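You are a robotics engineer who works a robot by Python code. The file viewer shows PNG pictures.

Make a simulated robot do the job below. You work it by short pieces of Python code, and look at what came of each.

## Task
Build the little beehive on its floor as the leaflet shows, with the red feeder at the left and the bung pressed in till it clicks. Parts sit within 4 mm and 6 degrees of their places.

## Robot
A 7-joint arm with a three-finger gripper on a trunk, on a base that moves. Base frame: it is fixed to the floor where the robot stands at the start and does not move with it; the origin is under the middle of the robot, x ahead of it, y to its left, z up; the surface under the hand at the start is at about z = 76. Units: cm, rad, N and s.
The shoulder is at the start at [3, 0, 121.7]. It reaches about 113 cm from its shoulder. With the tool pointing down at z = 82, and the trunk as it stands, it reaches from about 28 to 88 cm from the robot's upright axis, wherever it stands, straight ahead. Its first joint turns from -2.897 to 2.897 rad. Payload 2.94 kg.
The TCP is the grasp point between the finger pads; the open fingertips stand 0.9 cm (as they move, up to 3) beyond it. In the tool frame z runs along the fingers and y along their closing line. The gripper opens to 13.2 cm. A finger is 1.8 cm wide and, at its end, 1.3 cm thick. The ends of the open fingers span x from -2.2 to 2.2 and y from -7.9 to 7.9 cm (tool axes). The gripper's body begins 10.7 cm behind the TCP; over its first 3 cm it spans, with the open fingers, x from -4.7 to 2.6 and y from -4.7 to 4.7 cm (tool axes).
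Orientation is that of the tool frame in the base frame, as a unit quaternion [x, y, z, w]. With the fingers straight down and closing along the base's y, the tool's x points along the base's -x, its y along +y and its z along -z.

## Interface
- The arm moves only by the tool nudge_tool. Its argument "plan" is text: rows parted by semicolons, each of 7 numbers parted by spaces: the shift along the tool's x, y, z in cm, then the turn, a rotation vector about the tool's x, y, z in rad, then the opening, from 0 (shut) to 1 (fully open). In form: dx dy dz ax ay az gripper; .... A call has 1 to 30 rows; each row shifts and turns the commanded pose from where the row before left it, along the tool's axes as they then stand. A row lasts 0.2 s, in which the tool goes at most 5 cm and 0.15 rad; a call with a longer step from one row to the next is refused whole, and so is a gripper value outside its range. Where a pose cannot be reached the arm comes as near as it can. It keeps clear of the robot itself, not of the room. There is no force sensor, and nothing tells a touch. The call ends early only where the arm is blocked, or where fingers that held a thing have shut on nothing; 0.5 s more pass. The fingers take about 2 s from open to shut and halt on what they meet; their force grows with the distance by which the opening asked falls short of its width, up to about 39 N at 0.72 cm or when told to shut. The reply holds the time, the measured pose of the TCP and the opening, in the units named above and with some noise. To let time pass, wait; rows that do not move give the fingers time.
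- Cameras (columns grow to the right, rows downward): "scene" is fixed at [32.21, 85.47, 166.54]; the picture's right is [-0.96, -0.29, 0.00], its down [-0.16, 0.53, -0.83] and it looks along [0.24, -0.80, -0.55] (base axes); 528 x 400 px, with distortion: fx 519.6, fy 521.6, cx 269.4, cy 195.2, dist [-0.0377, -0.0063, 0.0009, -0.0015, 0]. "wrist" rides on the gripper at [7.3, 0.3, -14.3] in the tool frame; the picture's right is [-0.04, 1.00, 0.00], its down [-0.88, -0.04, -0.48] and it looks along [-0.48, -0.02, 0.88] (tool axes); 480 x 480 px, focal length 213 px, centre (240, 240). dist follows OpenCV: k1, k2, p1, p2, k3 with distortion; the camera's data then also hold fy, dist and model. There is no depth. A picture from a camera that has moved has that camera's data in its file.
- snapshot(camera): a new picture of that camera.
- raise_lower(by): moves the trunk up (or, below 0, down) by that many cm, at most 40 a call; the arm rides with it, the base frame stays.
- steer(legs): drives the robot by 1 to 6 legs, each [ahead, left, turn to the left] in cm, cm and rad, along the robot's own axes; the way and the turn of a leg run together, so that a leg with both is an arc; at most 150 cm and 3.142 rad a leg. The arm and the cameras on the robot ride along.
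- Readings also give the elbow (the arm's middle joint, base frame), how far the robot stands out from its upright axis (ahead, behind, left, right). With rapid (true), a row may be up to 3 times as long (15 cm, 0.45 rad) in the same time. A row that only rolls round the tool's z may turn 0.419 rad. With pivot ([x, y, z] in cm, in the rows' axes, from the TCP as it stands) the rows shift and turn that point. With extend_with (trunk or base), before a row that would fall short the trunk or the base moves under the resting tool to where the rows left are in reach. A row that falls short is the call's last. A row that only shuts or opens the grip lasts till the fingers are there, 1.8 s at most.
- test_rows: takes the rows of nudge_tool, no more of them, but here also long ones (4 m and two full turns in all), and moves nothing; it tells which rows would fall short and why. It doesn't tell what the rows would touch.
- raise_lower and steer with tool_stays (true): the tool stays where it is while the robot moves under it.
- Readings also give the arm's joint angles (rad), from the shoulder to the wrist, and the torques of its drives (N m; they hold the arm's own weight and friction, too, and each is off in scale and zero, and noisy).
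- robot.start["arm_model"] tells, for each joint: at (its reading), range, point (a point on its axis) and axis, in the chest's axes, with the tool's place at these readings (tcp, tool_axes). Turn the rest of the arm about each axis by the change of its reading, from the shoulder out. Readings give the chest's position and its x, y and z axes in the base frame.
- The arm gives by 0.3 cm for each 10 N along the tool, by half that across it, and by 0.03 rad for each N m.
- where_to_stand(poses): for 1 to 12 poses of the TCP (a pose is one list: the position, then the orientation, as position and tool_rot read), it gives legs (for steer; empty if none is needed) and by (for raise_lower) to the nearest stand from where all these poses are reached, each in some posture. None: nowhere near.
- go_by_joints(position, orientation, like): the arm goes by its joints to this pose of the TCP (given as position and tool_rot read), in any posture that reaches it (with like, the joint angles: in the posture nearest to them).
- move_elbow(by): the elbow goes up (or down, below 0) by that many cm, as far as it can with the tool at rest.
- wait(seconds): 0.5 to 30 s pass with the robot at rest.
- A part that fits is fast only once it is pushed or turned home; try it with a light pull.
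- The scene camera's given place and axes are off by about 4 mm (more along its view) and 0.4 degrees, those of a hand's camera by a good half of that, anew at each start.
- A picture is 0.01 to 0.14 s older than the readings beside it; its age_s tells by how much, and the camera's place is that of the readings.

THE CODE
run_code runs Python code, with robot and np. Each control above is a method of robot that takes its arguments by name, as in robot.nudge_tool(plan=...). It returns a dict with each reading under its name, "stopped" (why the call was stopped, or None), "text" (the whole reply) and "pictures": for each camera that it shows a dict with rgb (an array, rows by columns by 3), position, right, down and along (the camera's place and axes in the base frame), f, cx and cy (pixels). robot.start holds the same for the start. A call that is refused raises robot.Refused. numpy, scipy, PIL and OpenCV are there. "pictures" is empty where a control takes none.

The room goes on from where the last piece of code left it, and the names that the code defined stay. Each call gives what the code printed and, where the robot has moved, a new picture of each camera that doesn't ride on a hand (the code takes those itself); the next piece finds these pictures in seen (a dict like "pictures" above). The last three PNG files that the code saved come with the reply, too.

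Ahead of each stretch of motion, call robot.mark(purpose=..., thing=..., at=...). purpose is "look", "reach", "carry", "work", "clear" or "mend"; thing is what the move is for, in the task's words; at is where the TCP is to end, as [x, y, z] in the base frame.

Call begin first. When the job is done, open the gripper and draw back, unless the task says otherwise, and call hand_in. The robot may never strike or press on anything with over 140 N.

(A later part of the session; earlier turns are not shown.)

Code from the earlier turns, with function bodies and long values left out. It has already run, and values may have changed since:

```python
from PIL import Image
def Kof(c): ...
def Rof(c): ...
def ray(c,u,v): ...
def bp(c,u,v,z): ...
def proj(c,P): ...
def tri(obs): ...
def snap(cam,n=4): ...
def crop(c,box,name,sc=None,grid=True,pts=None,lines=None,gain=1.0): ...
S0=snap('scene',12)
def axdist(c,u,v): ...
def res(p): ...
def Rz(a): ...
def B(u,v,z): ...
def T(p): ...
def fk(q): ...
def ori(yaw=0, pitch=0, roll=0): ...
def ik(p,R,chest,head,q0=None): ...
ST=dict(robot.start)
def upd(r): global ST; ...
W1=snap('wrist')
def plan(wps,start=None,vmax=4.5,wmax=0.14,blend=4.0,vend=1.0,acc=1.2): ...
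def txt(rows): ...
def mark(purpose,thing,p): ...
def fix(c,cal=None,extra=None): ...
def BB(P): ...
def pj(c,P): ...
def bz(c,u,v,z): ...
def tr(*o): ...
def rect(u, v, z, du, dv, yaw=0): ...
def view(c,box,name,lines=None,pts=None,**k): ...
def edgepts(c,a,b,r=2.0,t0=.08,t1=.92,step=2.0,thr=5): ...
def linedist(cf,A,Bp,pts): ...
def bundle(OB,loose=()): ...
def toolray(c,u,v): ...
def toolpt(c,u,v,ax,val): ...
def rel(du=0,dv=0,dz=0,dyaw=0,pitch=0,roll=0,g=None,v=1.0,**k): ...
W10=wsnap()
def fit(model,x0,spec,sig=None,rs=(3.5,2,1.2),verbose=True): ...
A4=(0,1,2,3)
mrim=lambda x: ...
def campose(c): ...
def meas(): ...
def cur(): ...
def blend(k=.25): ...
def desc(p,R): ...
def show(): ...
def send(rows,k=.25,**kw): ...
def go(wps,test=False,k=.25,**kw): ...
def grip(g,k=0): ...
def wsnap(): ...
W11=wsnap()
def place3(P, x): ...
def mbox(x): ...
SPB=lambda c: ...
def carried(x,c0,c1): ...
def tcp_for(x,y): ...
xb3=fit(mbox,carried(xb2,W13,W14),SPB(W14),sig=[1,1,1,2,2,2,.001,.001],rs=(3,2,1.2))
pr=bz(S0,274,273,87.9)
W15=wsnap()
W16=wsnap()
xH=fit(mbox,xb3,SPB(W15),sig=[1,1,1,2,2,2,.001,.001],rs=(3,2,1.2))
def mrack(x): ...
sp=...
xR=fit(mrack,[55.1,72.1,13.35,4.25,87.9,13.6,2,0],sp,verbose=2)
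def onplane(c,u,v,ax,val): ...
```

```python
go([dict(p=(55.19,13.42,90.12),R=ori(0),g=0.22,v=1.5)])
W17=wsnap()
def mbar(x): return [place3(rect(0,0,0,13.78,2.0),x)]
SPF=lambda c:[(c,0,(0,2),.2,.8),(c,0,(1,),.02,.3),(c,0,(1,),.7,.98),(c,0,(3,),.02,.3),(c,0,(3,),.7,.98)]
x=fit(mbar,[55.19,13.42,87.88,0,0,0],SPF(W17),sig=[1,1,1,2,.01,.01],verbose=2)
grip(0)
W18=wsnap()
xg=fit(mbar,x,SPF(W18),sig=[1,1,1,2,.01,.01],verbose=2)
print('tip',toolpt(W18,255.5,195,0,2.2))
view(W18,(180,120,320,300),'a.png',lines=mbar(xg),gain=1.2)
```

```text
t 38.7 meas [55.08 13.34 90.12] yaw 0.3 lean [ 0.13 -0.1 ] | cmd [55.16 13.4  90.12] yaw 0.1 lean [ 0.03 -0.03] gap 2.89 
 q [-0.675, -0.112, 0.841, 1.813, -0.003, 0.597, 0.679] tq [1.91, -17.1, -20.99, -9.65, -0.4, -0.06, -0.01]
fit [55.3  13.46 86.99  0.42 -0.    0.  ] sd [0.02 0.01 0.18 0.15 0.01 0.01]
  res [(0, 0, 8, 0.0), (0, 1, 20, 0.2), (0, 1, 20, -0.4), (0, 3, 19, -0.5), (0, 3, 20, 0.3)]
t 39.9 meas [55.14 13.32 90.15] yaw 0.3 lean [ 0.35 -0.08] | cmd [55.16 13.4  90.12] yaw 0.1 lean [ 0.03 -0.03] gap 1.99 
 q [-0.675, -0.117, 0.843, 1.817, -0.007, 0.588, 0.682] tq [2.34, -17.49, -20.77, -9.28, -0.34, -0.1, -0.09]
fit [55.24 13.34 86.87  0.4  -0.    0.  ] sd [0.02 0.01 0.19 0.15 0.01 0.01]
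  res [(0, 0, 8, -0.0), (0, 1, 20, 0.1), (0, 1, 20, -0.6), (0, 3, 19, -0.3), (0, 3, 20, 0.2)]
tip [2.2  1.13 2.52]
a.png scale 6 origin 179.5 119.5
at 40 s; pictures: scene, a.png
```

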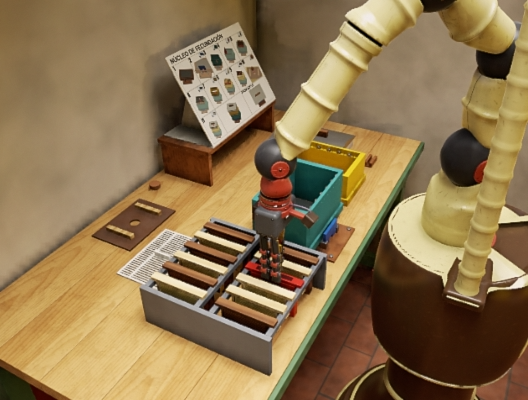

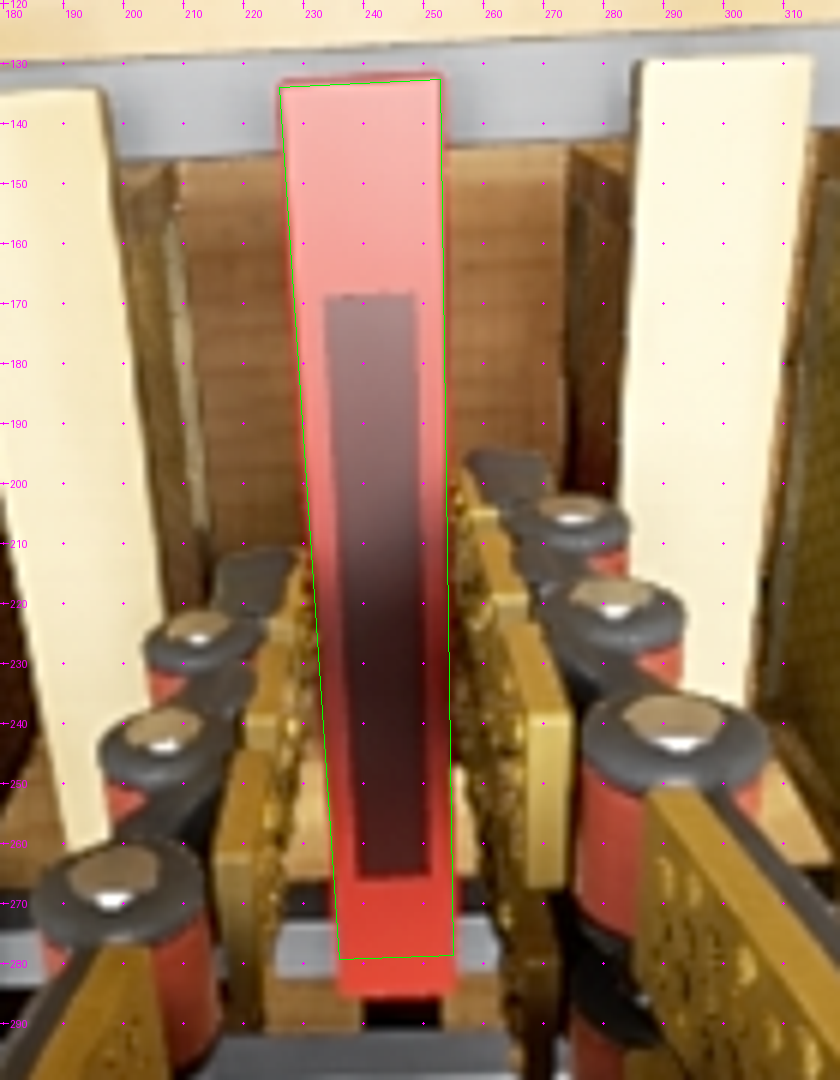

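```python
def mbar(x): return [place3(rect(0,0,0,13.78,x[6]),x)]
xg=fit(mbar,[55.19,13.36,87.88,0.3,0,0,2],SPF(W18),sig=[1,1,.5,2,.01,.01,.2],verbose=2)
def tile(items,name):
    ims=[]
    for c,box,sc,*k in items:
        view(c,box,'_t.png',sc=sc,**(k[0] if k else {}));ims.append(Image.open('_t.png').copy())
    import os;os.remove('_t.png')
    o=Image.new('RGB',(sum(i.width for i in ims),max(i.height for i in ims)));x=0
    for i in ims: o.paste(i,(x,0));x+=i.width
    o.save(name)
tile([(W1,(325,188,365,232),12,dict(gain=1.6)),(W10,(258,185,298,230),12,dict(gain=1.6)),(W18,(245,185,285,230),12)],'a.png')
tile([(W1,(130,215,170,260),12,dict(gain=1.6)),(W10,(190,200,230,245),12,dict(gain=1.6)),(W18,(200,200,240,245),12)],'b.png')
```

```text
fit [55.2  13.35 87.94  0.39 -0.    0.    1.88] sd [0.02 0.01 0.06 0.13 0.01 0.01 0.02]
  res [(0, 0, 8, -0.0), (0, 2, 5, 0.0), (0, 1, 21, 0.2), (0, 1, 21, -0.5), (0, 3, 21, -0.3), (0, 3, 21, 0.2)]
_t.png scale 12 origin 324.5 187.5
_t.png scale 12 origin 257.5 184.5
_t.png scale 12 origin 244.5 184.5
_t.png scale 12 origin 129.5 214.5
_t.png scale 12 origin 189.5 199.5
_t.png scale 12 origin 199.5 199.5
at 40 s; pictures: a.png, b.png
```

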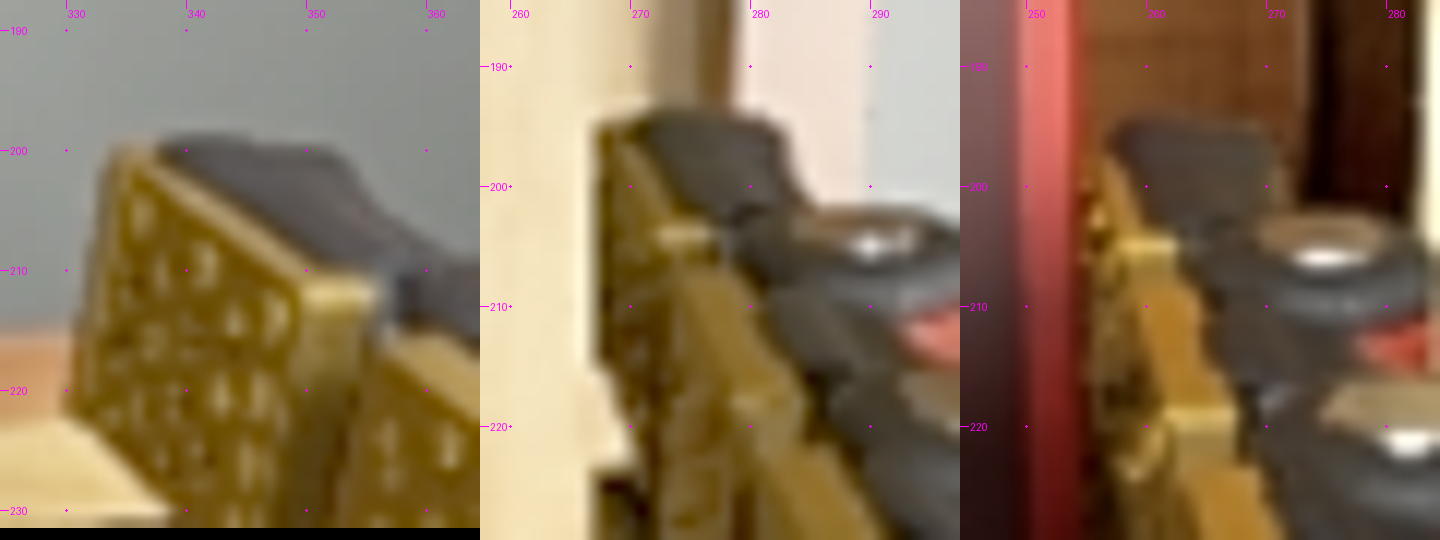

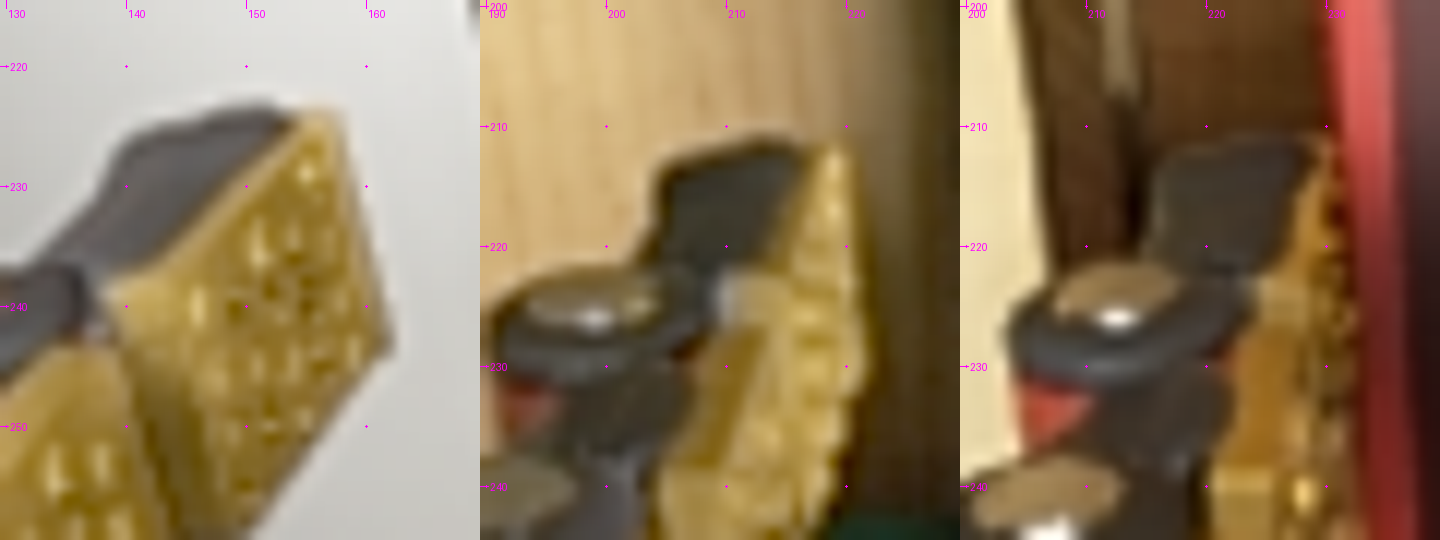

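```python
a=toolpt(W18,333.2,199.6,1,6.61);b=toolpt(W18,157.6,223.3,1,-6.61);print(a,b,toolpt(W18,329.5,222,1,6.61),toolpt(W18,162.3,243.7,1,-6.61))
print('4.0',toolpt(W18,267,194.7,0,a[0]),toolpt(W18,220.2,211.3,0,b[0]))
print('2.0',toolpt(W18,255,195.7,0,a[0]),toolpt(W18,231.5,211.2,0,b[0]))
print('knuckle',toolpt(W18,373,213,0,2.2),toolpt(W18,290,204.8,0,2.2),toolpt(W18,275,205.8,0,2.2),toolpt(W18,266,206.3,0,2.2))
print('knuckle',toolpt(W18,123,242,0,.9),toolpt(W18,199,226,0,.9),toolpt(W18,212.5,226,0,.9),toolpt(W18,221,226.3,0,.9))
```

```text
[2.24 6.61 0.44] [ 0.83 -6.61  0.66] [0.48 6.61 0.43] [-0.96 -6.61  0.6 ]
4.0 [2.24 2.05 2.34] [ 0.83 -1.9   2.75]
2.0 [2.24 1.07 2.21] [ 0.83 -0.92  2.67]
knuckle [ 2.2   7.98 -2.29] [ 2.2   3.38 -0.2 ] [ 2.2   2.32 -0.28] [ 2.2   1.69 -0.3 ]
knuckle [ 0.9  -7.81 -2.39] [ 0.9  -3.19 -0.31] [ 0.9  -2.19 -0.41] [ 0.9  -1.56 -0.52]
at 40 s; pictures: none, as the robot has not moved
```

```python
HU,HV,HY=63.2,-16.55,0.25
def slot(i): # 0 = left
    d=8.625-3.45*i;return HU-np.radians(HY)*d,HV+d
mark('carry','red feeder',(*slot(0),94.6))
rel(0,0,3,v=1)
W19=wsnap();S19=snap('scene',6)
def inhand(x,c):
    p,R=c['tcp'];return R.T@(B(*x[:3])-p)
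x=fit(mbar,carried(xg,W18,W19),SPF(W19),sig=[1,1,.5,2,.01,.01,.2]);print(inhand(xg,W18),inhand(x,W19))
def body(x,h=10.3): return [place3(np.array([[5.65,1,-.8],[5.65,1,-h],[-5.65,1,-h],[-5.65,1,-.8]]),x)]
tile([(W19,(200,120,300,300),5,dict(lines=mbar(x))),(S19,(230,220,320,320),9,dict(lines=body(x)))],'a.png')
```

```text
t 41.1 meas [55.21 13.38 92.88] yaw 0.3 lean [ 0.47 -0.07] | cmd [55.17 13.39 93.06] yaw 0.2 lean [ 0.14 -0.04] gap 1.99 
 q [-0.677, -0.152, 0.806, 1.826, -0.007, 0.651, 0.682] tq [2.53, -16.64, -20.75, -10.72, -0.26, -0.22, -0.11]
fit [55.29 13.42 90.71  0.45 -0.13  0.02  1.89] sd [0.02 0.01 0.06 0.13 0.01 0.01 0.02]
  res 0.31827932310425133
[-0.13  0.04  2.19] [-0.13  0.05  2.2 ]
_t.png scale 5 origin 199.5 119.5
_t.png scale 9 origin 229.5 219.5
at 41 s; pictures: scene, a.png
```

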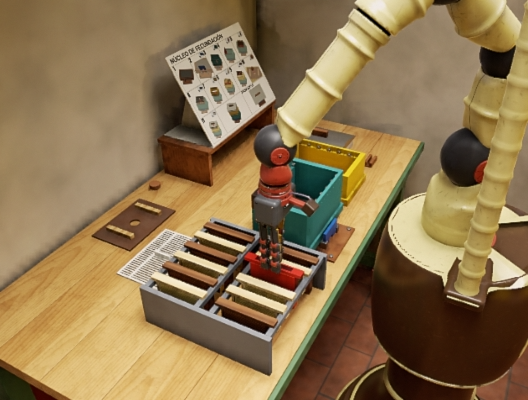

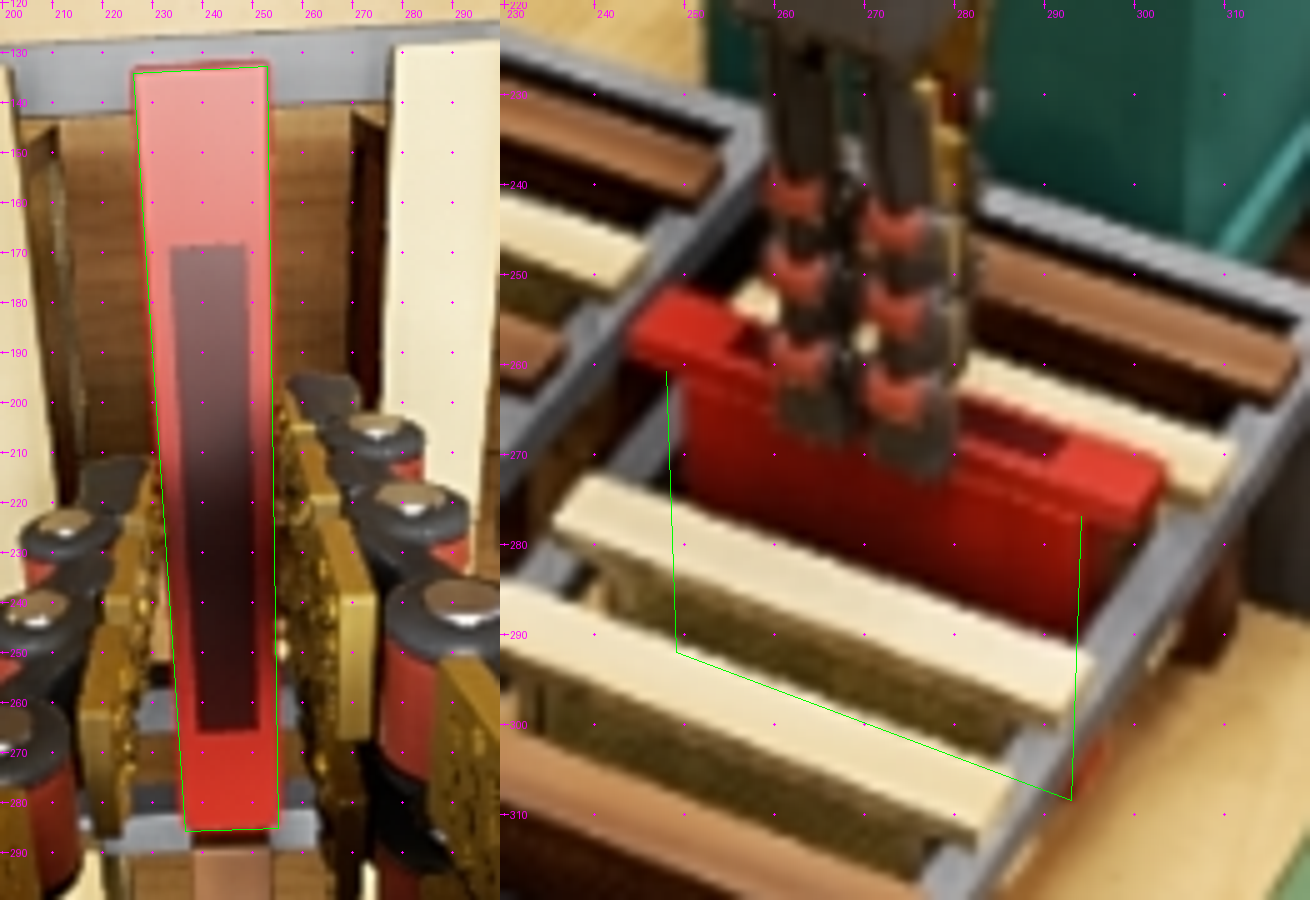

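```python
def arc(a,b,za,zb,n=14,v=4.0,vend=2.0,**kw):
    a=np.array(a,float);b=np.array(b,float);P=[a,np.r_[a[:2],za],np.r_[b[:2],zb],b];out=[]
    for t in np.linspace(0,1,n+1)[1:]:
        out.append(dict(p=(1-t)**3*P[0]+3*t*(1-t)**2*P[1]+3*t*t*(1-t)*P[2]+t**3*P[3],b=0,v=v if t<.85 else vend,**kw))
    return out
def carry_wps(i,rim,h,off,hover=1.0):
    p=T(cur()[0]);su,sv=slot(i);tu,tv=su+off[0],sv-off[1];hang=off[2]+h
    z1=87.9+hang+.6;z2=rim+hang+1.2
    for za in np.arange(z2+2,z2+14,.5):
        A=arc((p[0],p[1],z1),(tu,tv,z2),za,z2+6,R=ori(HY))
        Q=np.array([w['p'] for w in A]);
        if np.interp(2.0,-Q[:,1],Q[:,2])>z2+.3: break
    return [dict(p=(p[0],p[1],z1),v=3,b=0)]+A+[dict(p=(tu,tv,rim+off[2]+.8+hover),v=2.2)]
off=inhand(x,W19)
wp=carry_wps(0,92.0,10.4,off)
print(len(plan(wp)))
go(wp,k=0)
W20=wsnap()
def rimfit(c,x0):
    return fit(mrim,x0,[(c,0,(0,2)),(c,1,(0,2)),(c,0,(1,3)),(c,1,(1,3))],sig=[.5,.5,.3,.5,.001,.001,.001,.001],rs=(3,2,1.2))
xh=rimfit(W20,[HU,HV,92,HY,15.62,24.15,14.02,21])
xb=fit(mbar,carried(x,W19,W20),SPF(W20),sig=[1,1,.5,2,.01,.01,.2])
view(W20,(0,60,380,360),'a.png',lines=mrim(xh)+mbar(xb),sc=4)
```

```text
17
t 44.9 meas [62.98 -8.01 95.9 ] yaw 0.2 lean [-0.02  0.23] | cmd [63.03 -7.97 96.  ] yaw 0.2 lean [ 0. -0.] gap 1.99 
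 q [-0.124, -0.199, 0.754, 1.874, 0.005, 0.709, 0.119] tq [2.38, -15.46, -20.87, -11.18, -0.29, -0.08, -0.09]
fit [ 63.29 -16.51  92.     0.24  15.62  24.15  14.02  21.  ] sd [0.01 0.01 0.02 0.09 0.   0.   0.   0.  ]
  res 0.20811406853885925
fit [63.06 -7.91 93.64  0.46  0.42  0.22  1.97] sd [0.02 0.01 0.06 0.12 0.01 0.01 0.02]
  res 0.1881508956309052
a.png scale 4 origin -0.5 59.5
at 45 s; pictures: scene, a.png
```

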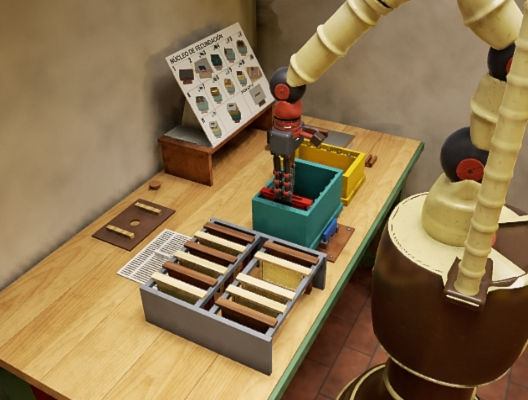

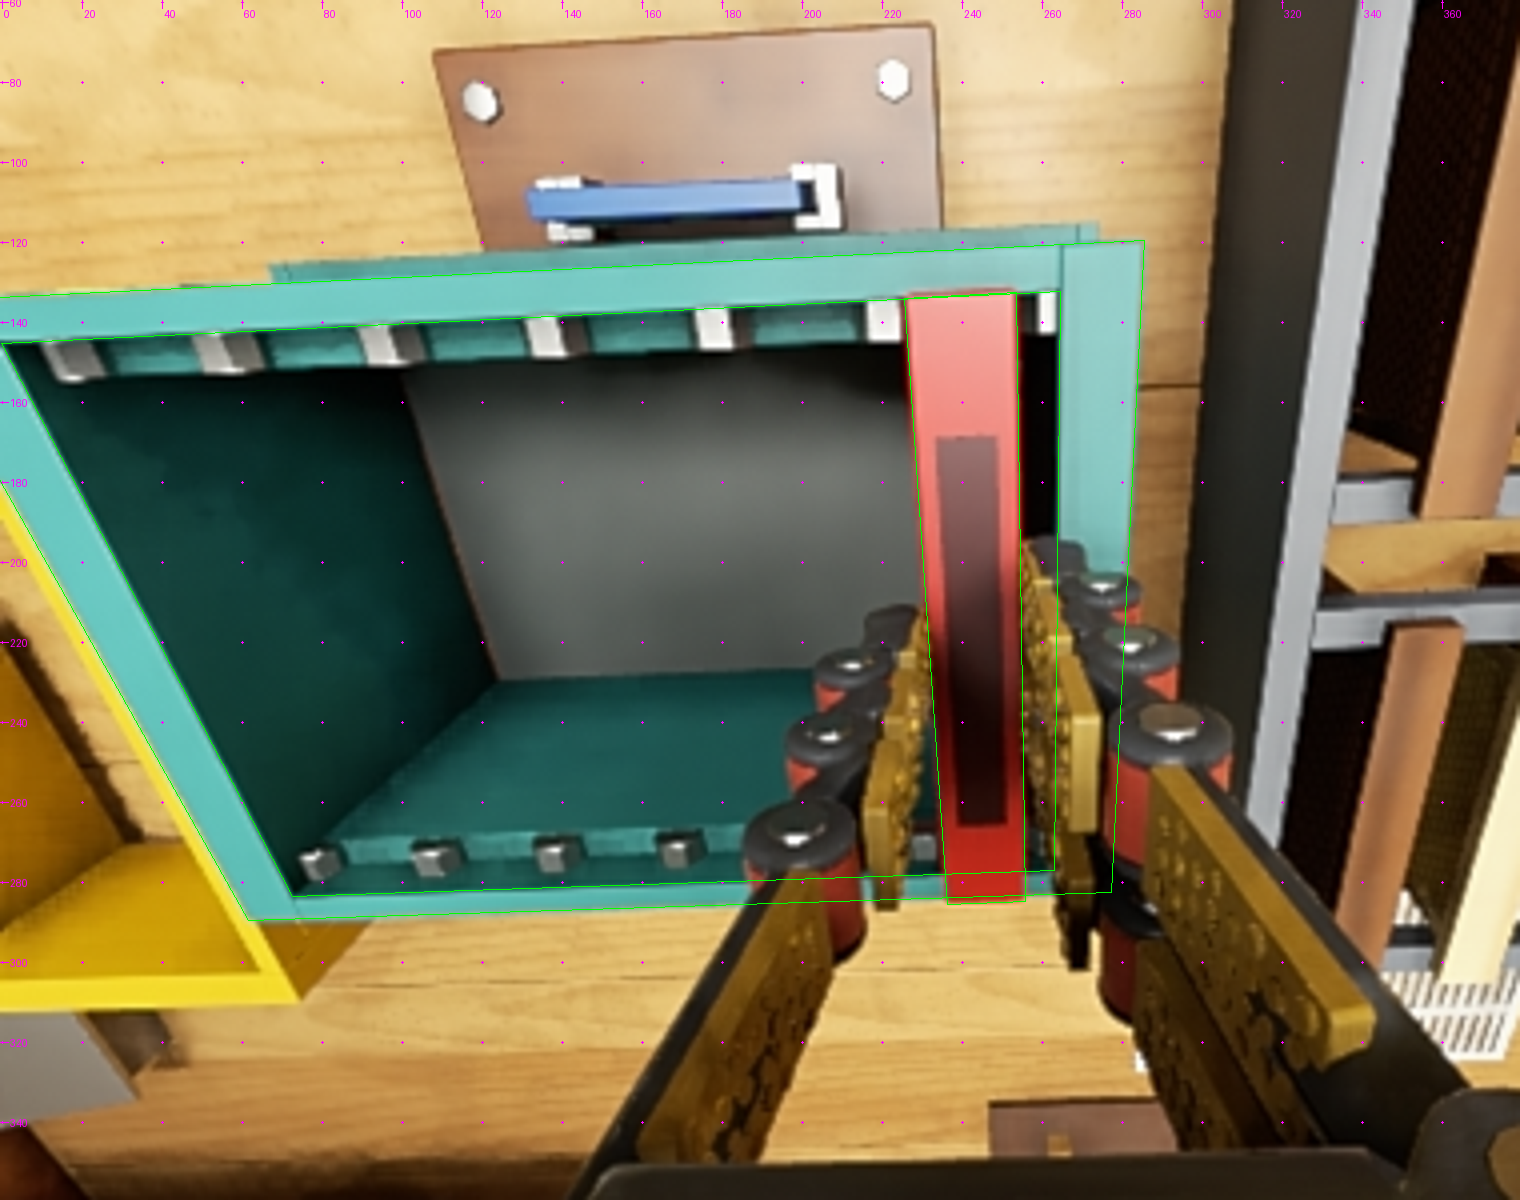

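```python
def slotpose(xh,i,z):
    d=8.625-3.45*i;return [xh[0]-np.radians(xh[3])*d,xh[1]+d,xh[2]+z,xh[3],0,0]
def settle_wps(xb,tg,du=0):
    x=np.array(xb[:6],float);x[3]=tg[3]+(x[3]-tg[3])*.5;x[4:6]=0
    w=tcp_for(x,tg);w['p']=w['p']+[du,0,0];dz=T(cur()[0])[2]-w['p'][2]
    return [dict(p=w['p']+[0,0,dz-.5],R=w['R'],v=.5,b=.2),dict(w,v=.5)]
go(settle_wps(xb,slotpose(xh,0,.5),.02),k=0)
W21=wsnap()
xh=rimfit(W21,xh);xb=fit(mbar,carried(xb,W20,W21),SPF(W21),sig=[1,1,.5,2,.01,.01,.2])
tile([(W21,(205,115,295,165),9),(W21,(215,255,285,305),9)],'a.png')
```

```text
t 46.7 meas [63.26 -8.   94.79] yaw 0.2 lean [-0.02  0.23] | cmd [63.24 -7.95 94.87] yaw 0.1 lean [ 0. -0.] gap 1.99 
 q [-0.124, -0.182, 0.766, 1.868, 0.005, 0.686, 0.119] tq [1.79, -16.51, -20.63, -10.32, -0.33, -0.2, -0.01]
fit [ 63.29 -16.6   91.97   0.21  15.62  24.15  14.02  21.  ] sd [0.01 0.01 0.02 0.09 0.   0.   0.   0.  ]
  res 0.2657273889283268
fit [63.09 -7.98 92.71  0.39  0.45  0.19  1.94] sd [0.02 0.01 0.06 0.11 0.01 0.01 0.02]
  res 0.19249217500293725
_t.png scale 9 origin 204.5 114.5
_t.png scale 9 origin 214.5 254.5
at 47 s; pictures: scene, a.png
```

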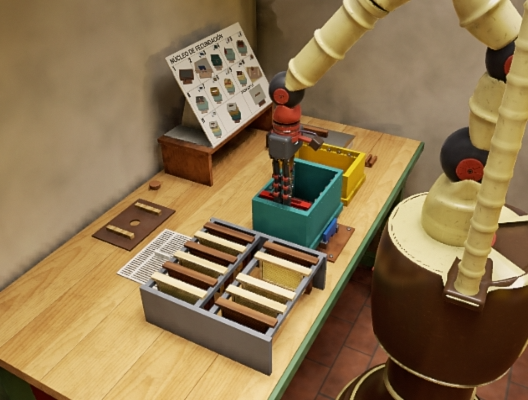

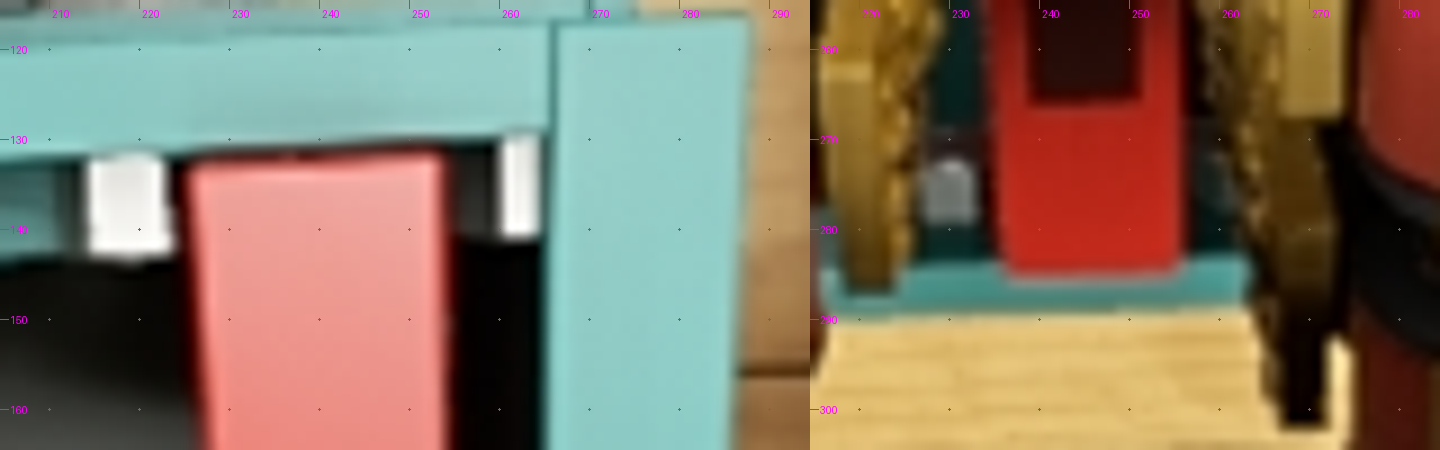

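```python
rel(0.11,0.02,-0.25,v=.5,k=0)
W22=wsnap()
xh=rimfit(W22,xh);xb=fit(mbar,carried(xb,W21,W22),SPF(W22),sig=[1,1,.5,2,.01,.01,.2])
tile([(W22,(205,115,295,165),9),(W22,(215,255,285,305),9)],'a.png')
```

```text
t 47.1 meas [63.22 -7.88 94.79] yaw 0.3 lean [-0.15  0.33] | cmd [63.35 -7.93 94.62] yaw 0.1 lean [ 0. -0.] gap 1.99 
 q [-0.124, -0.176, 0.768, 1.864, 0.009, 0.684, 0.115] tq [2.71, -14.24, -19.04, -10.59, -0.27, -0.96, -0.02]
fit [ 63.25 -16.47  92.     0.26  15.62  24.15  14.02  21.  ] sd [0.01 0.01 0.02 0.08 0.   0.   0.   0.  ]
  res 0.3065447665598382
fit [63.06 -7.84 92.78  0.54  0.5   0.36  1.94] sd [0.02 0.01 0.06 0.12 0.01 0.01 0.02]
  res 0.1825260504270912
_t.png scale 9 origin 204.5 114.5
_t.png scale 9 origin 214.5 254.5
at 47 s; pictures: scene, a.png
```

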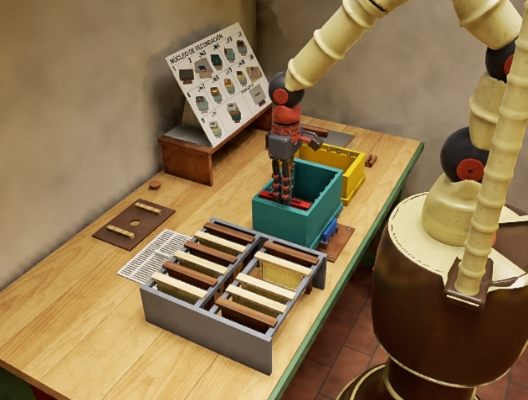

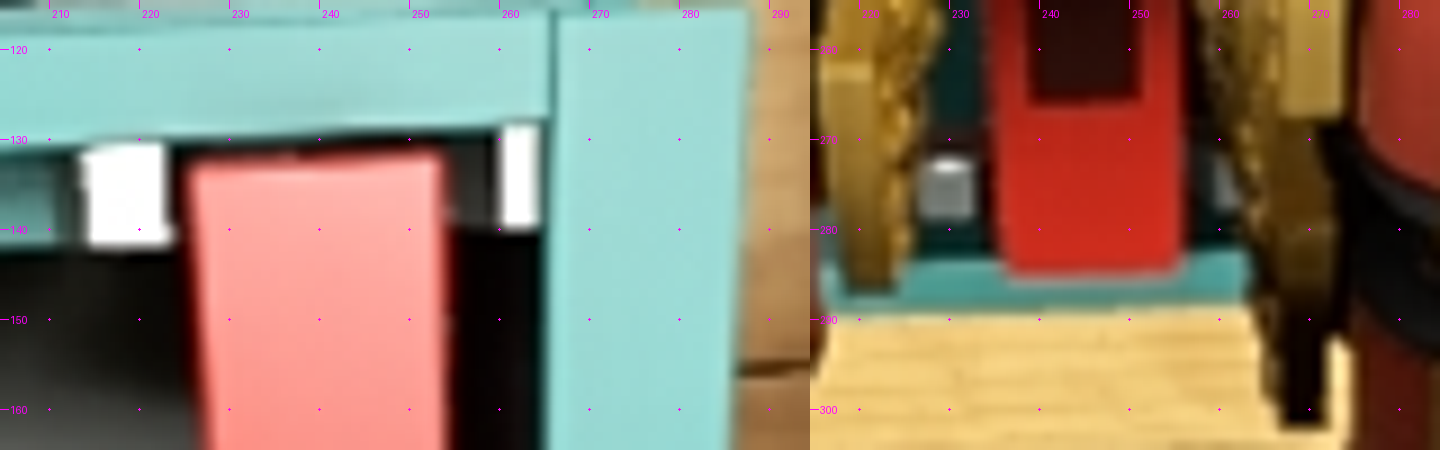

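```python
xh=fit(mrim,xh,[(W22,0,A4),(W22,1,A4)],sig=[.5,.5,.3,.5,.001,.001,.001,.001],verbose=2)
xb=fit(mbar,xb,SPF(W22),sig=[1,1,.5,2,.01,.01,.2],verbose=2)
L=dict(lines=mrim(xh)+mbar(xb))
tile([(W22,(205,115,295,165),9,L),(W22,(215,255,285,305),9,L)],'a.png')
print(desc(*W22['tcp']),bz(W22,240,129.2,92),bz(W22,240,131.8,92.6),bz(W22,246,283.2,92),bz(W22,246,285.4,92.6),bz(W22,246,285.4,92.8))
S22=snap('scene',8);view(S22,(250,175,325,220),'b.png',sc=14,gain=1.3)
```

```text
fit [ 63.25 -16.47  92.     0.27  15.62  24.15  14.02  21.  ] sd [0.01 0.01 0.02 0.08 0.   0.   0.   0.  ]
  res [(0, 0, 23, 0.0), (0, 1, 19, 0.3), (0, 2, 22, -0.3), (0, 3, 9, 0.4), (1, 0, 25, -0.3), (1, 1, 18, 0.0), (1, 2, 18, -0.4), (1, 3, 19, 0.1)]
fit [63.06 -7.84 92.79  0.54  0.5   0.36  1.93] sd [0.02 0.01 0.06 0.12 0.01 0.01 0.02]
  res [(0, 0, 8, -0.0), (0, 2, 5, -0.0), (0, 1, 21, 0.2), (0, 1, 18, -0.2), (0, 3, 20, -0.5), (0, 3, 21, 0.2)]
_t.png scale 9 origin 204.5 114.5
_t.png scale 9 origin 214.5 254.5
[63.2  -7.9  94.77] yaw 0.4 lean [-0.12  0.36] [56.18 -7.86 92.  ] [56.33 -7.87 92.6 ] [70.33 -7.76 92.  ] [70.11 -7.77 92.6 ] [69.94 -7.78 92.8 ]
b.png scale 14 origin 249.5 174.5
at 47 s; pictures: a.png, b.png
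```

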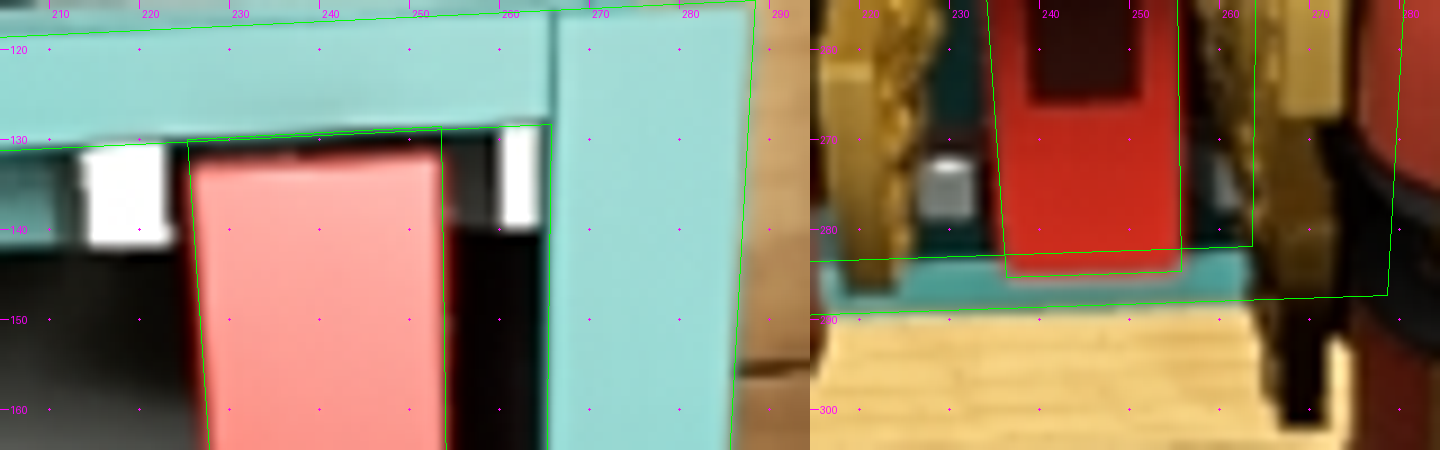

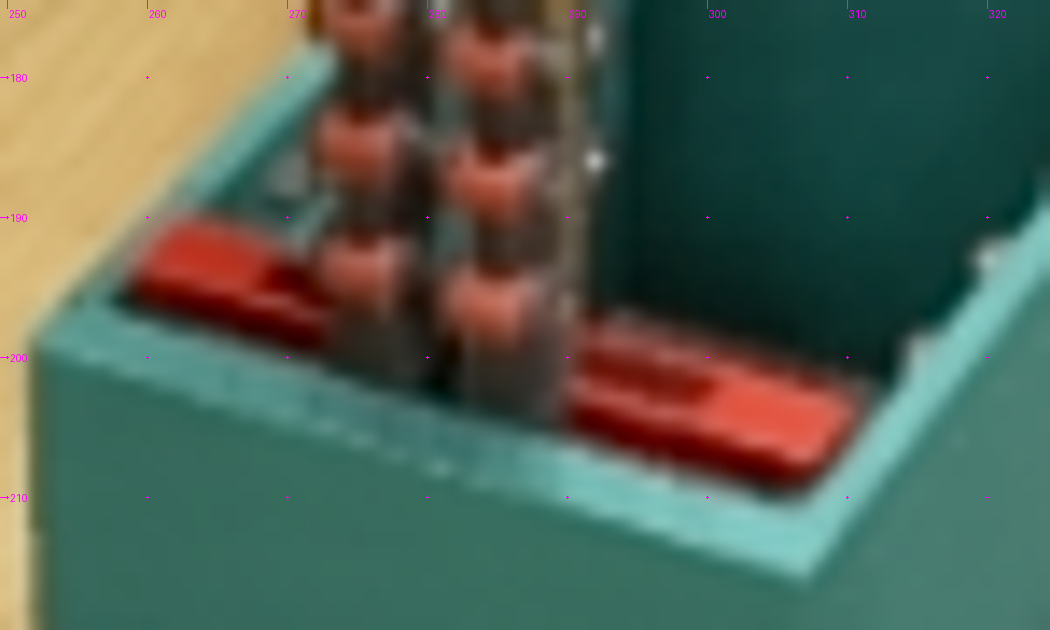

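```python
mark('clear','red feeder',(*slot(0),98))
send([[0,0,-.17,0,0,0,0],[0,0,0,0,0,0,.2]],k=0);show()
W23=wsnap()
xh=rimfit(W23,xh)
def seatlines(xh,n,dz=-.68): return [mbar(np.r_[slotpose(xh,i,dz),2.0])[0] for i in range(n)]
view(W23,(180,110,320,300),'a.png',lines=seatlines(xh,1),gain=1.2)
```

```text
t 48.0 meas [63.29 -7.75 94.8 ] yaw 0.3 lean [-0.03  0.34] | cmd [63.35 -7.93 94.79] yaw 0.1 lean [ 0. -0.] gap 2.6 
 q [-0.124, -0.176, 0.766, 1.862, 0.009, 0.686, 0.117] tq [1.66, -15.04, -19.46, -9.99, -0.15, -0.31, -0.05]
fit [ 63.29 -16.44  92.     0.27  15.62  24.15  14.02  21.  ] sd [0.01 0.01 0.02 0.08 0.   0.   0.   0.  ]
  res 0.2930116915572769
a.png scale 5 origin 179.5 109.5
at 48 s; pictures: scene, a.png
```

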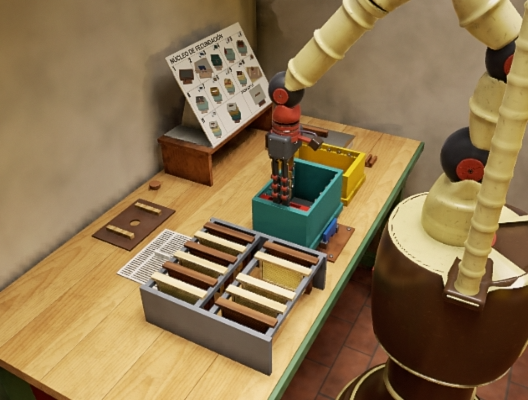

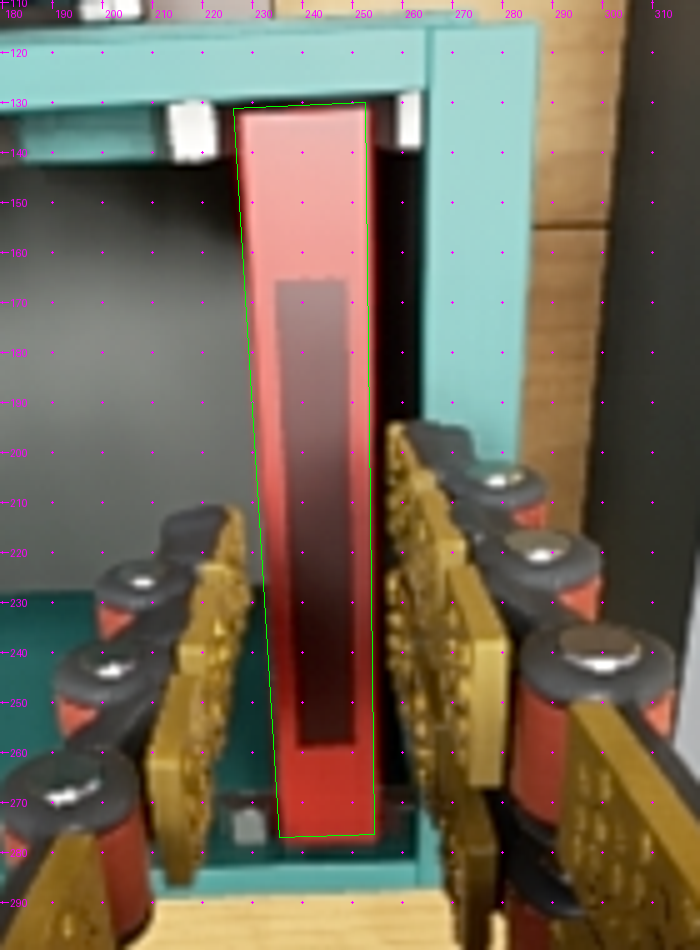

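```python
HU,HV,HY=63.27,-16.52,0.25
F={}
def rackpos(k): return (55.19 if k<6 else 72.06),13.42+4.19*(k%6-2)
def pick(k,name,rim,zt=90.15):
    u,v=rackpos(k);p=T(cur()[0]);mark('reach',name,(u,v,zt))
    for za in np.arange(rim+8,rim+22,.5):
        A=arc(p,(u,v,93),rim+10,za,R=ori(0),g=.22,vend=2.5);Q=np.array([w['p'] for w in A])
        if np.interp(-0.5,Q[:,1],Q[:,2])>rim+5: break
    go(A+[dict(p=(u,v,zt),v=1.5)])
    grip(0)
    assert 1.85<ST['finger_gap']<2.15
    c=wsnap();x=fit(mbar,[u,T(c['tcp'][0])[1],87.88,0.2,0,0,2],SPF(c),sig=[1,1,.3,2,.01,.01,.2])
    F.update(c=c,x=x,off=inhand(x,c),name=name,c0=c,x0=x);print('in hand',F['off'])
    assert abs(F['off'][0])<.5 and abs(F['off'][1])<.2 and 1.9<F['off'][2]<2.42
def bring(i,rim,h):
    mark('carry',F['name'],(*slot(i),rim+2.5))
    go(carry_wps(i,rim,h,F['off']),k=0.15)
    c=wsnap();F['xh']=rimfit(c,[HU,HV,rim,HY,15.62,24.15,14.08,21]);F['x']=carried(F['x'],F['c'],c);F['c']=c;F['i']=i
    print('bar',F['x'],'slot',np.array(slotpose(F['xh'],i,0)))
    view(c,(0,60,480,340),'b.png',lines=mrim(F['xh'])+mbar(F['x']),sc=3)
pick(0,'dark brood frame',92)
view(F['c'],(180,110,320,300),'a.png',lines=mbar(F['x']),sc=4)
bring(1,92,10.5)
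```

```text
t 51.2 meas [55.29  5.02 90.08] yaw -0.1 lean [-0.12  0.1 ] | cmd [55.22  5.03 90.13] yaw -0.0 lean [-0.03  0.03] gap 2.87 
 q [-0.497, -0.19, 0.836, 1.943, 0.009, 0.55, 0.499] tq [2.34, -14.87, -19.53, -8.98, -0.31, -0.16, -0.07]
t 52.4 meas [55.16  5.03 90.09] yaw -0.1 lean [-0.23 -0.02] | cmd [55.22  5.03 90.13] yaw -0.0 lean [-0.03  0.03] gap 2.01 
 q [-0.497, -0.209, 0.864, 1.925, 0.007, 0.56, 0.497] tq [2.5, -14.7, -19.76, -9.05, -0.27, -0.06, -0.1]
fit [55.08  5.12 88.    0.38 -0.    0.    1.91] sd [0.02 0.01 0.06 0.11 0.01 0.01 0.02]
  res 0.11582489398571327
in hand [0.08 0.05 2.15]
a.png scale 4 origin 179.5 109.5
t 56.3 meas [ 63.21 -11.38  96.06] yaw 0.5 lean [0.09 0.24] | cmd [ 63.31 -11.4   95.96] yaw 0.3 lean [0.01 0.03] gap 2.01 
 q [-0.042, -0.197, 0.747, 1.881, 0.007, 0.707, 0.035] tq [2.53, -15.85, -20.61, -10.58, -0.25, -0.01, -0.08]
fit [ 63.34 -16.5   92.1    0.28  15.62  24.15  14.08  21.  ] sd [0.01 0.01 0.01 0.07 0.   0.   0.   0.  ]
  res 0.10502873996190047
bar [ 63.14 -11.29  93.87   0.94  -0.24   0.16   1.91] slot [ 63.31 -11.32  92.1    0.28   0.     0.  ]
b.png scale 3 origin -0.5 59.5
at 56 s; pictures: scene, a.png, b.png
```

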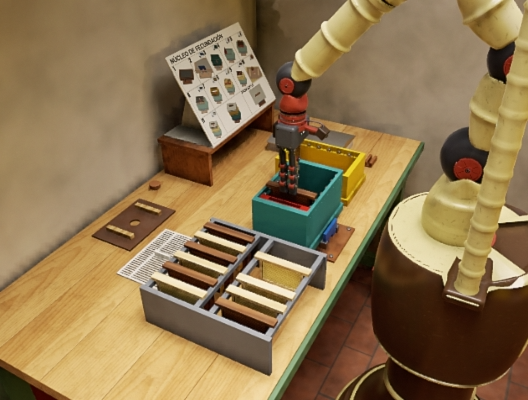

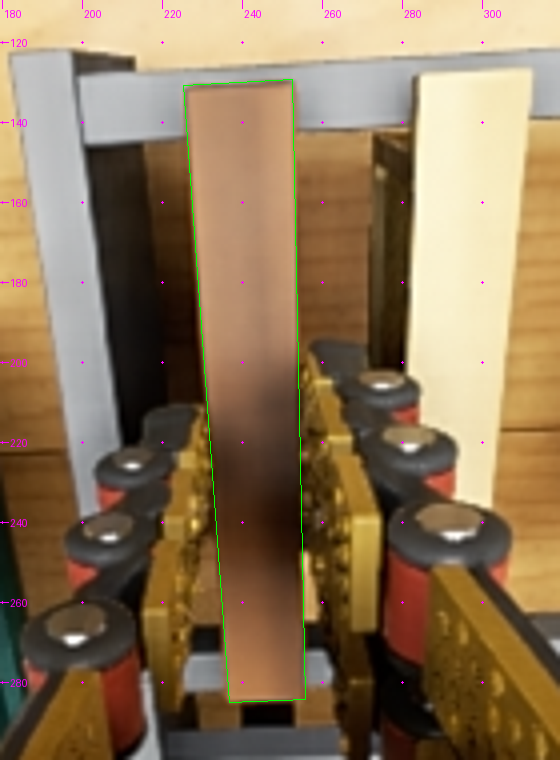

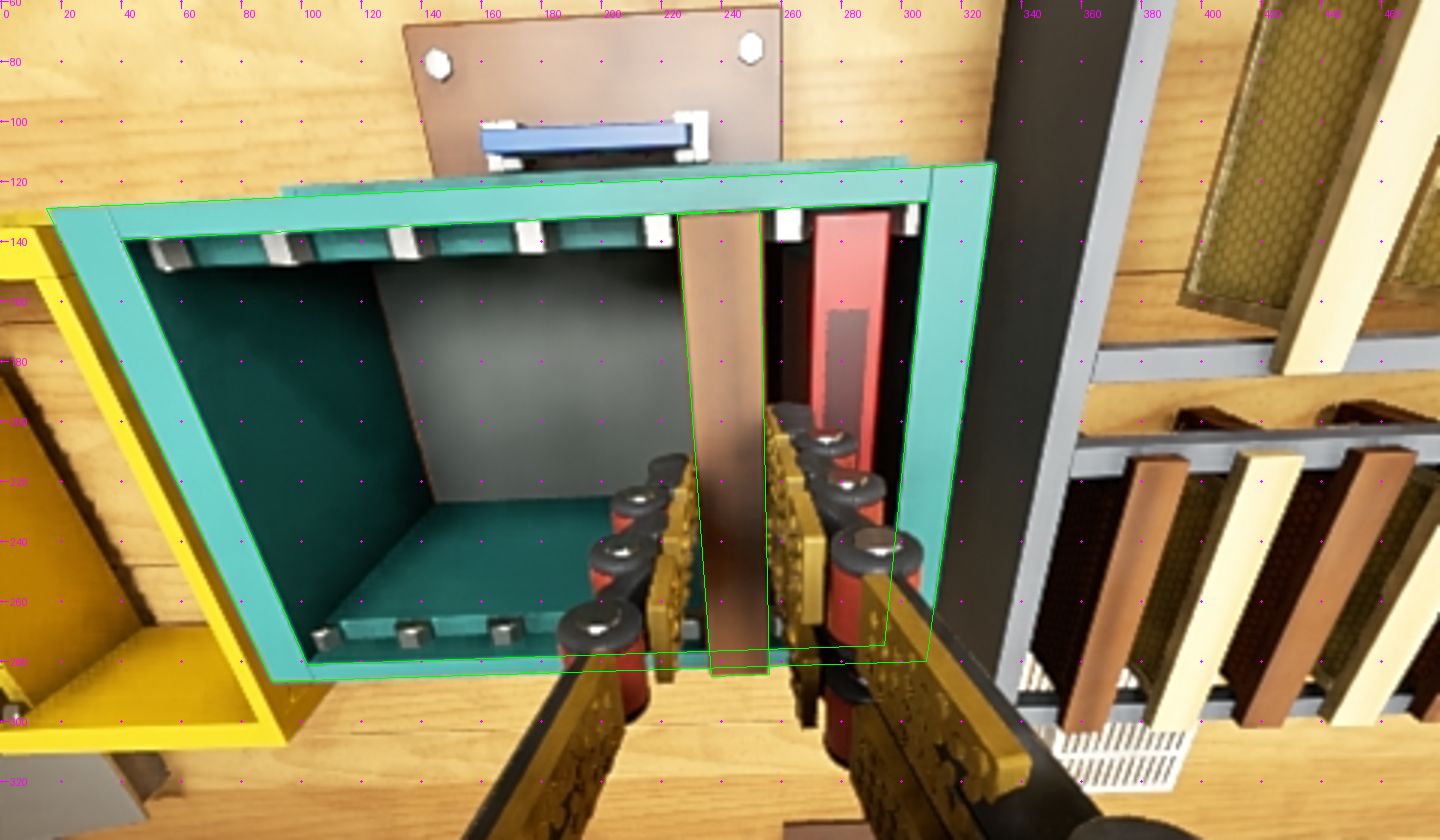

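```python
def seat(name='a.png'):
    i=F['i'];tip=.1 if i in (0,5) else -.55;z=tip+2.8-F['off'][2]
    tg=slotpose(F['xh'],i,z);x=np.array(F['x'][:6]);x[3]=tg[3]+(x[3]-.2-tg[3])*.8;x[4:6]=0
    w=tcp_for(x,tg);dz=T(cur()[0])[2]-w['p'][2]
    go([dict(p=w['p']+[0,0,dz-.55],R=w['R'],v=.6,b=.2),dict(w,v=.6)],k=0)
    c=wsnap();xh=rimfit(c,F['xh']);x=carried(F['x'],F['c'],c);e=x[:4]-slotpose(xh,i,z)[:4];print('error before release',e)
    F.update(c=c,x=x,xh=xh)
    if abs(e[0])>.12 or abs(e[1])>.3 or abs(e[2])>.2:
        view(c,(180,110,320,300),name,lines=mbar(x)+mrim(xh));raise RuntimeError('check')
    release(name)
def release(name='a.png'):
    i=F['i'];mark('clear',F['name'],(*slot(i),F['xh'][2]+6))
    grip(.2);c=wsnap();xh=rimfit(c,F['xh']);F['last']=c
    view(c,(140,100,480,310),name,lines=seatlines(xh,i+1),sc=4,gain=1.2)
seat()
```

```text
t 57.1 meas [ 63.6  -11.53  94.96] yaw 0.1 lean [0.67 0.18] | cmd [ 63.49 -11.43  94.31] yaw -0.1 lean [0.01 0.03] gap 2.01 
 q [-0.04, -0.178, 0.761, 1.873, 0.005, 0.674, 0.042] tq [2.54, -8.39, -13.76, -7.19, -0.26, -0.79, -0.07]
fit [ 63.34 -16.54  92.02   0.34  15.62  24.15  14.08  21.  ] sd [0.01 0.01 0.01 0.07 0.   0.   0.   0.  ]
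  res 0.1140189953163989
error before release [ 0.2  -0.02  0.67  0.21]
a.png scale 5 origin 179.5 109.5
Traceback (most recent call last):
  File "code44", line 16, in <module>
    seat()
    ~~~~^^
  File "code44", line 10, in seat
    view(c,(180,110,320,300),name,lines=mbar(x)+mrim(xh));raise RuntimeError('check')
                                                          ^^^^^^^^^^^^^^^^^^^^^^^^^^^
RuntimeError: check
at 57 s; pictures: scene, a.png
```

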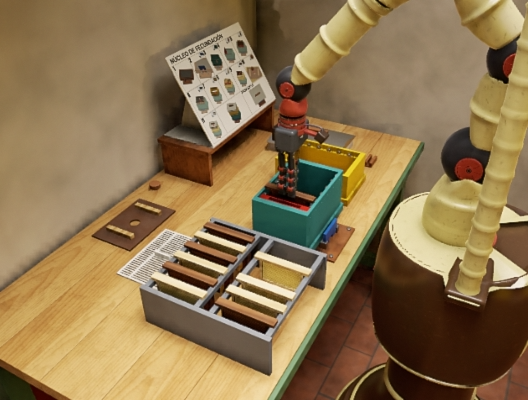

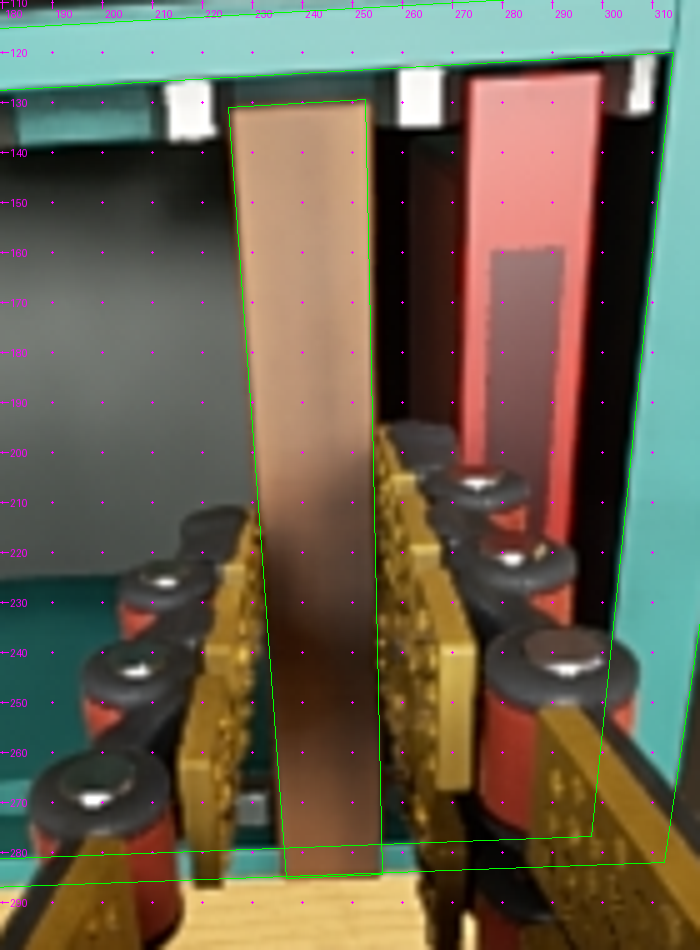

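```python
def check(z=None):
    c=wsnap();xh=fit(mrim,F['xh'],[(c,0,A4),(c,1,A4)],sig=[.5,.5,.3,.5,.001,.001,.001,.001],rs=(3,2,1.2),verbose=False);x=carried(F['x'],F['c'],c);F.update(c=c,x=x,xh=xh)
    e=x[:6]-slotpose(xh,F['i'],0);print('bar - slot',e,'box',xh[:4]);return e
mark('mend','dark brood frame',(*slot(1),94.3))
p,R=cur();p=T(p)
go([dict(p=p+[0,0,.7],v=.6,b=.1),dict(p=p+[-.12,0,.9],v=.6)],k=0)
e=check()
```

```text
t 58.4 meas [ 63.35 -11.49  95.18] yaw -0.1 lean [-0.14  0.22] | cmd [ 63.37 -11.43  95.21] yaw -0.1 lean [0.01 0.03] gap 2.01 
 q [-0.04, -0.182, 0.756, 1.874, 0.007, 0.689, 0.042] tq [2.63, -16.47, -20.71, -10.22, -0.3, -0.19, -0.04]
bar - slot [ 0.03 -0.02  0.94  0.17 -0.12  0.11] box [ 63.29 -16.56  92.13   0.21]
at 58 s; pictures: scene
```

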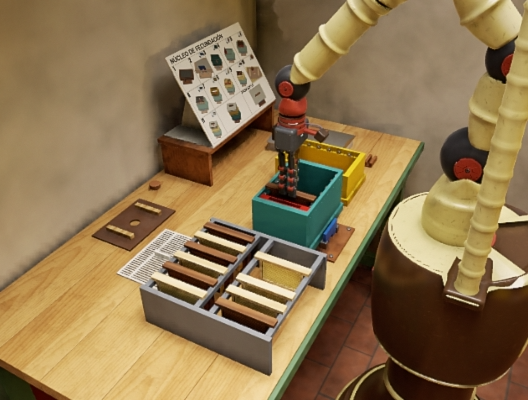

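```python
def finish(e,name='a.png'):
    i=F['i'];tip=.08 if i in (0,5) else -.55;z=tip+2.8-F['off'][2]
    rel(-e[0]*.8,-e[1]*.8,z-e[2],v=.5,k=0)
    e=check()
    if abs(e[0])>.15 or abs(e[1])>.3 or abs(e[2]-z)>.2:
        view(F['c'],(180,110,320,300),name,lines=mbar(F['x'])+mrim(F['xh']));raise RuntimeError('check')
    release(name)
mark('carry','dark brood frame',(*slot(1),94.3))
finish(e)
```

```text
t 59.3 meas [ 63.25 -11.33  94.34] yaw -0.1 lean [-0.14  0.22] | cmd [ 63.34 -11.42  94.37] yaw -0.1 lean [0.01 0.03] gap 2.01 
 q [-0.042, -0.173, 0.764, 1.874, 0.005, 0.672, 0.044] tq [2.16, -16.47, -20.5, -10.42, -0.39, -0.22, -0.04]
bar - slot [ 0.    0.06  0.06  0.19 -0.08  0.16] box [ 63.27 -16.53  92.1    0.21]
t 60.0 meas [ 63.38 -11.27  94.15] yaw -0.0 lean [-0.24  0.09] | cmd [ 63.34 -11.42  94.37] yaw -0.1 lean [0.01 0.03] gap 2.59 
 q [-0.042, -0.185, 0.791, 1.855, 0.003, 0.679, 0.045] tq [2.05, -16.26, -20.45, -9.97, -0.36, -0.2, -0.02]
fit [ 63.28 -16.44  91.97   0.24  15.62  24.15  14.08  21.  ] sd [0.01 0.01 0.01 0.07 0.   0.   0.   0.  ]
  res 0.11812684046349431
a.png scale 4 origin 139.5 99.5
at 60 s; pictures: scene, a.png
```

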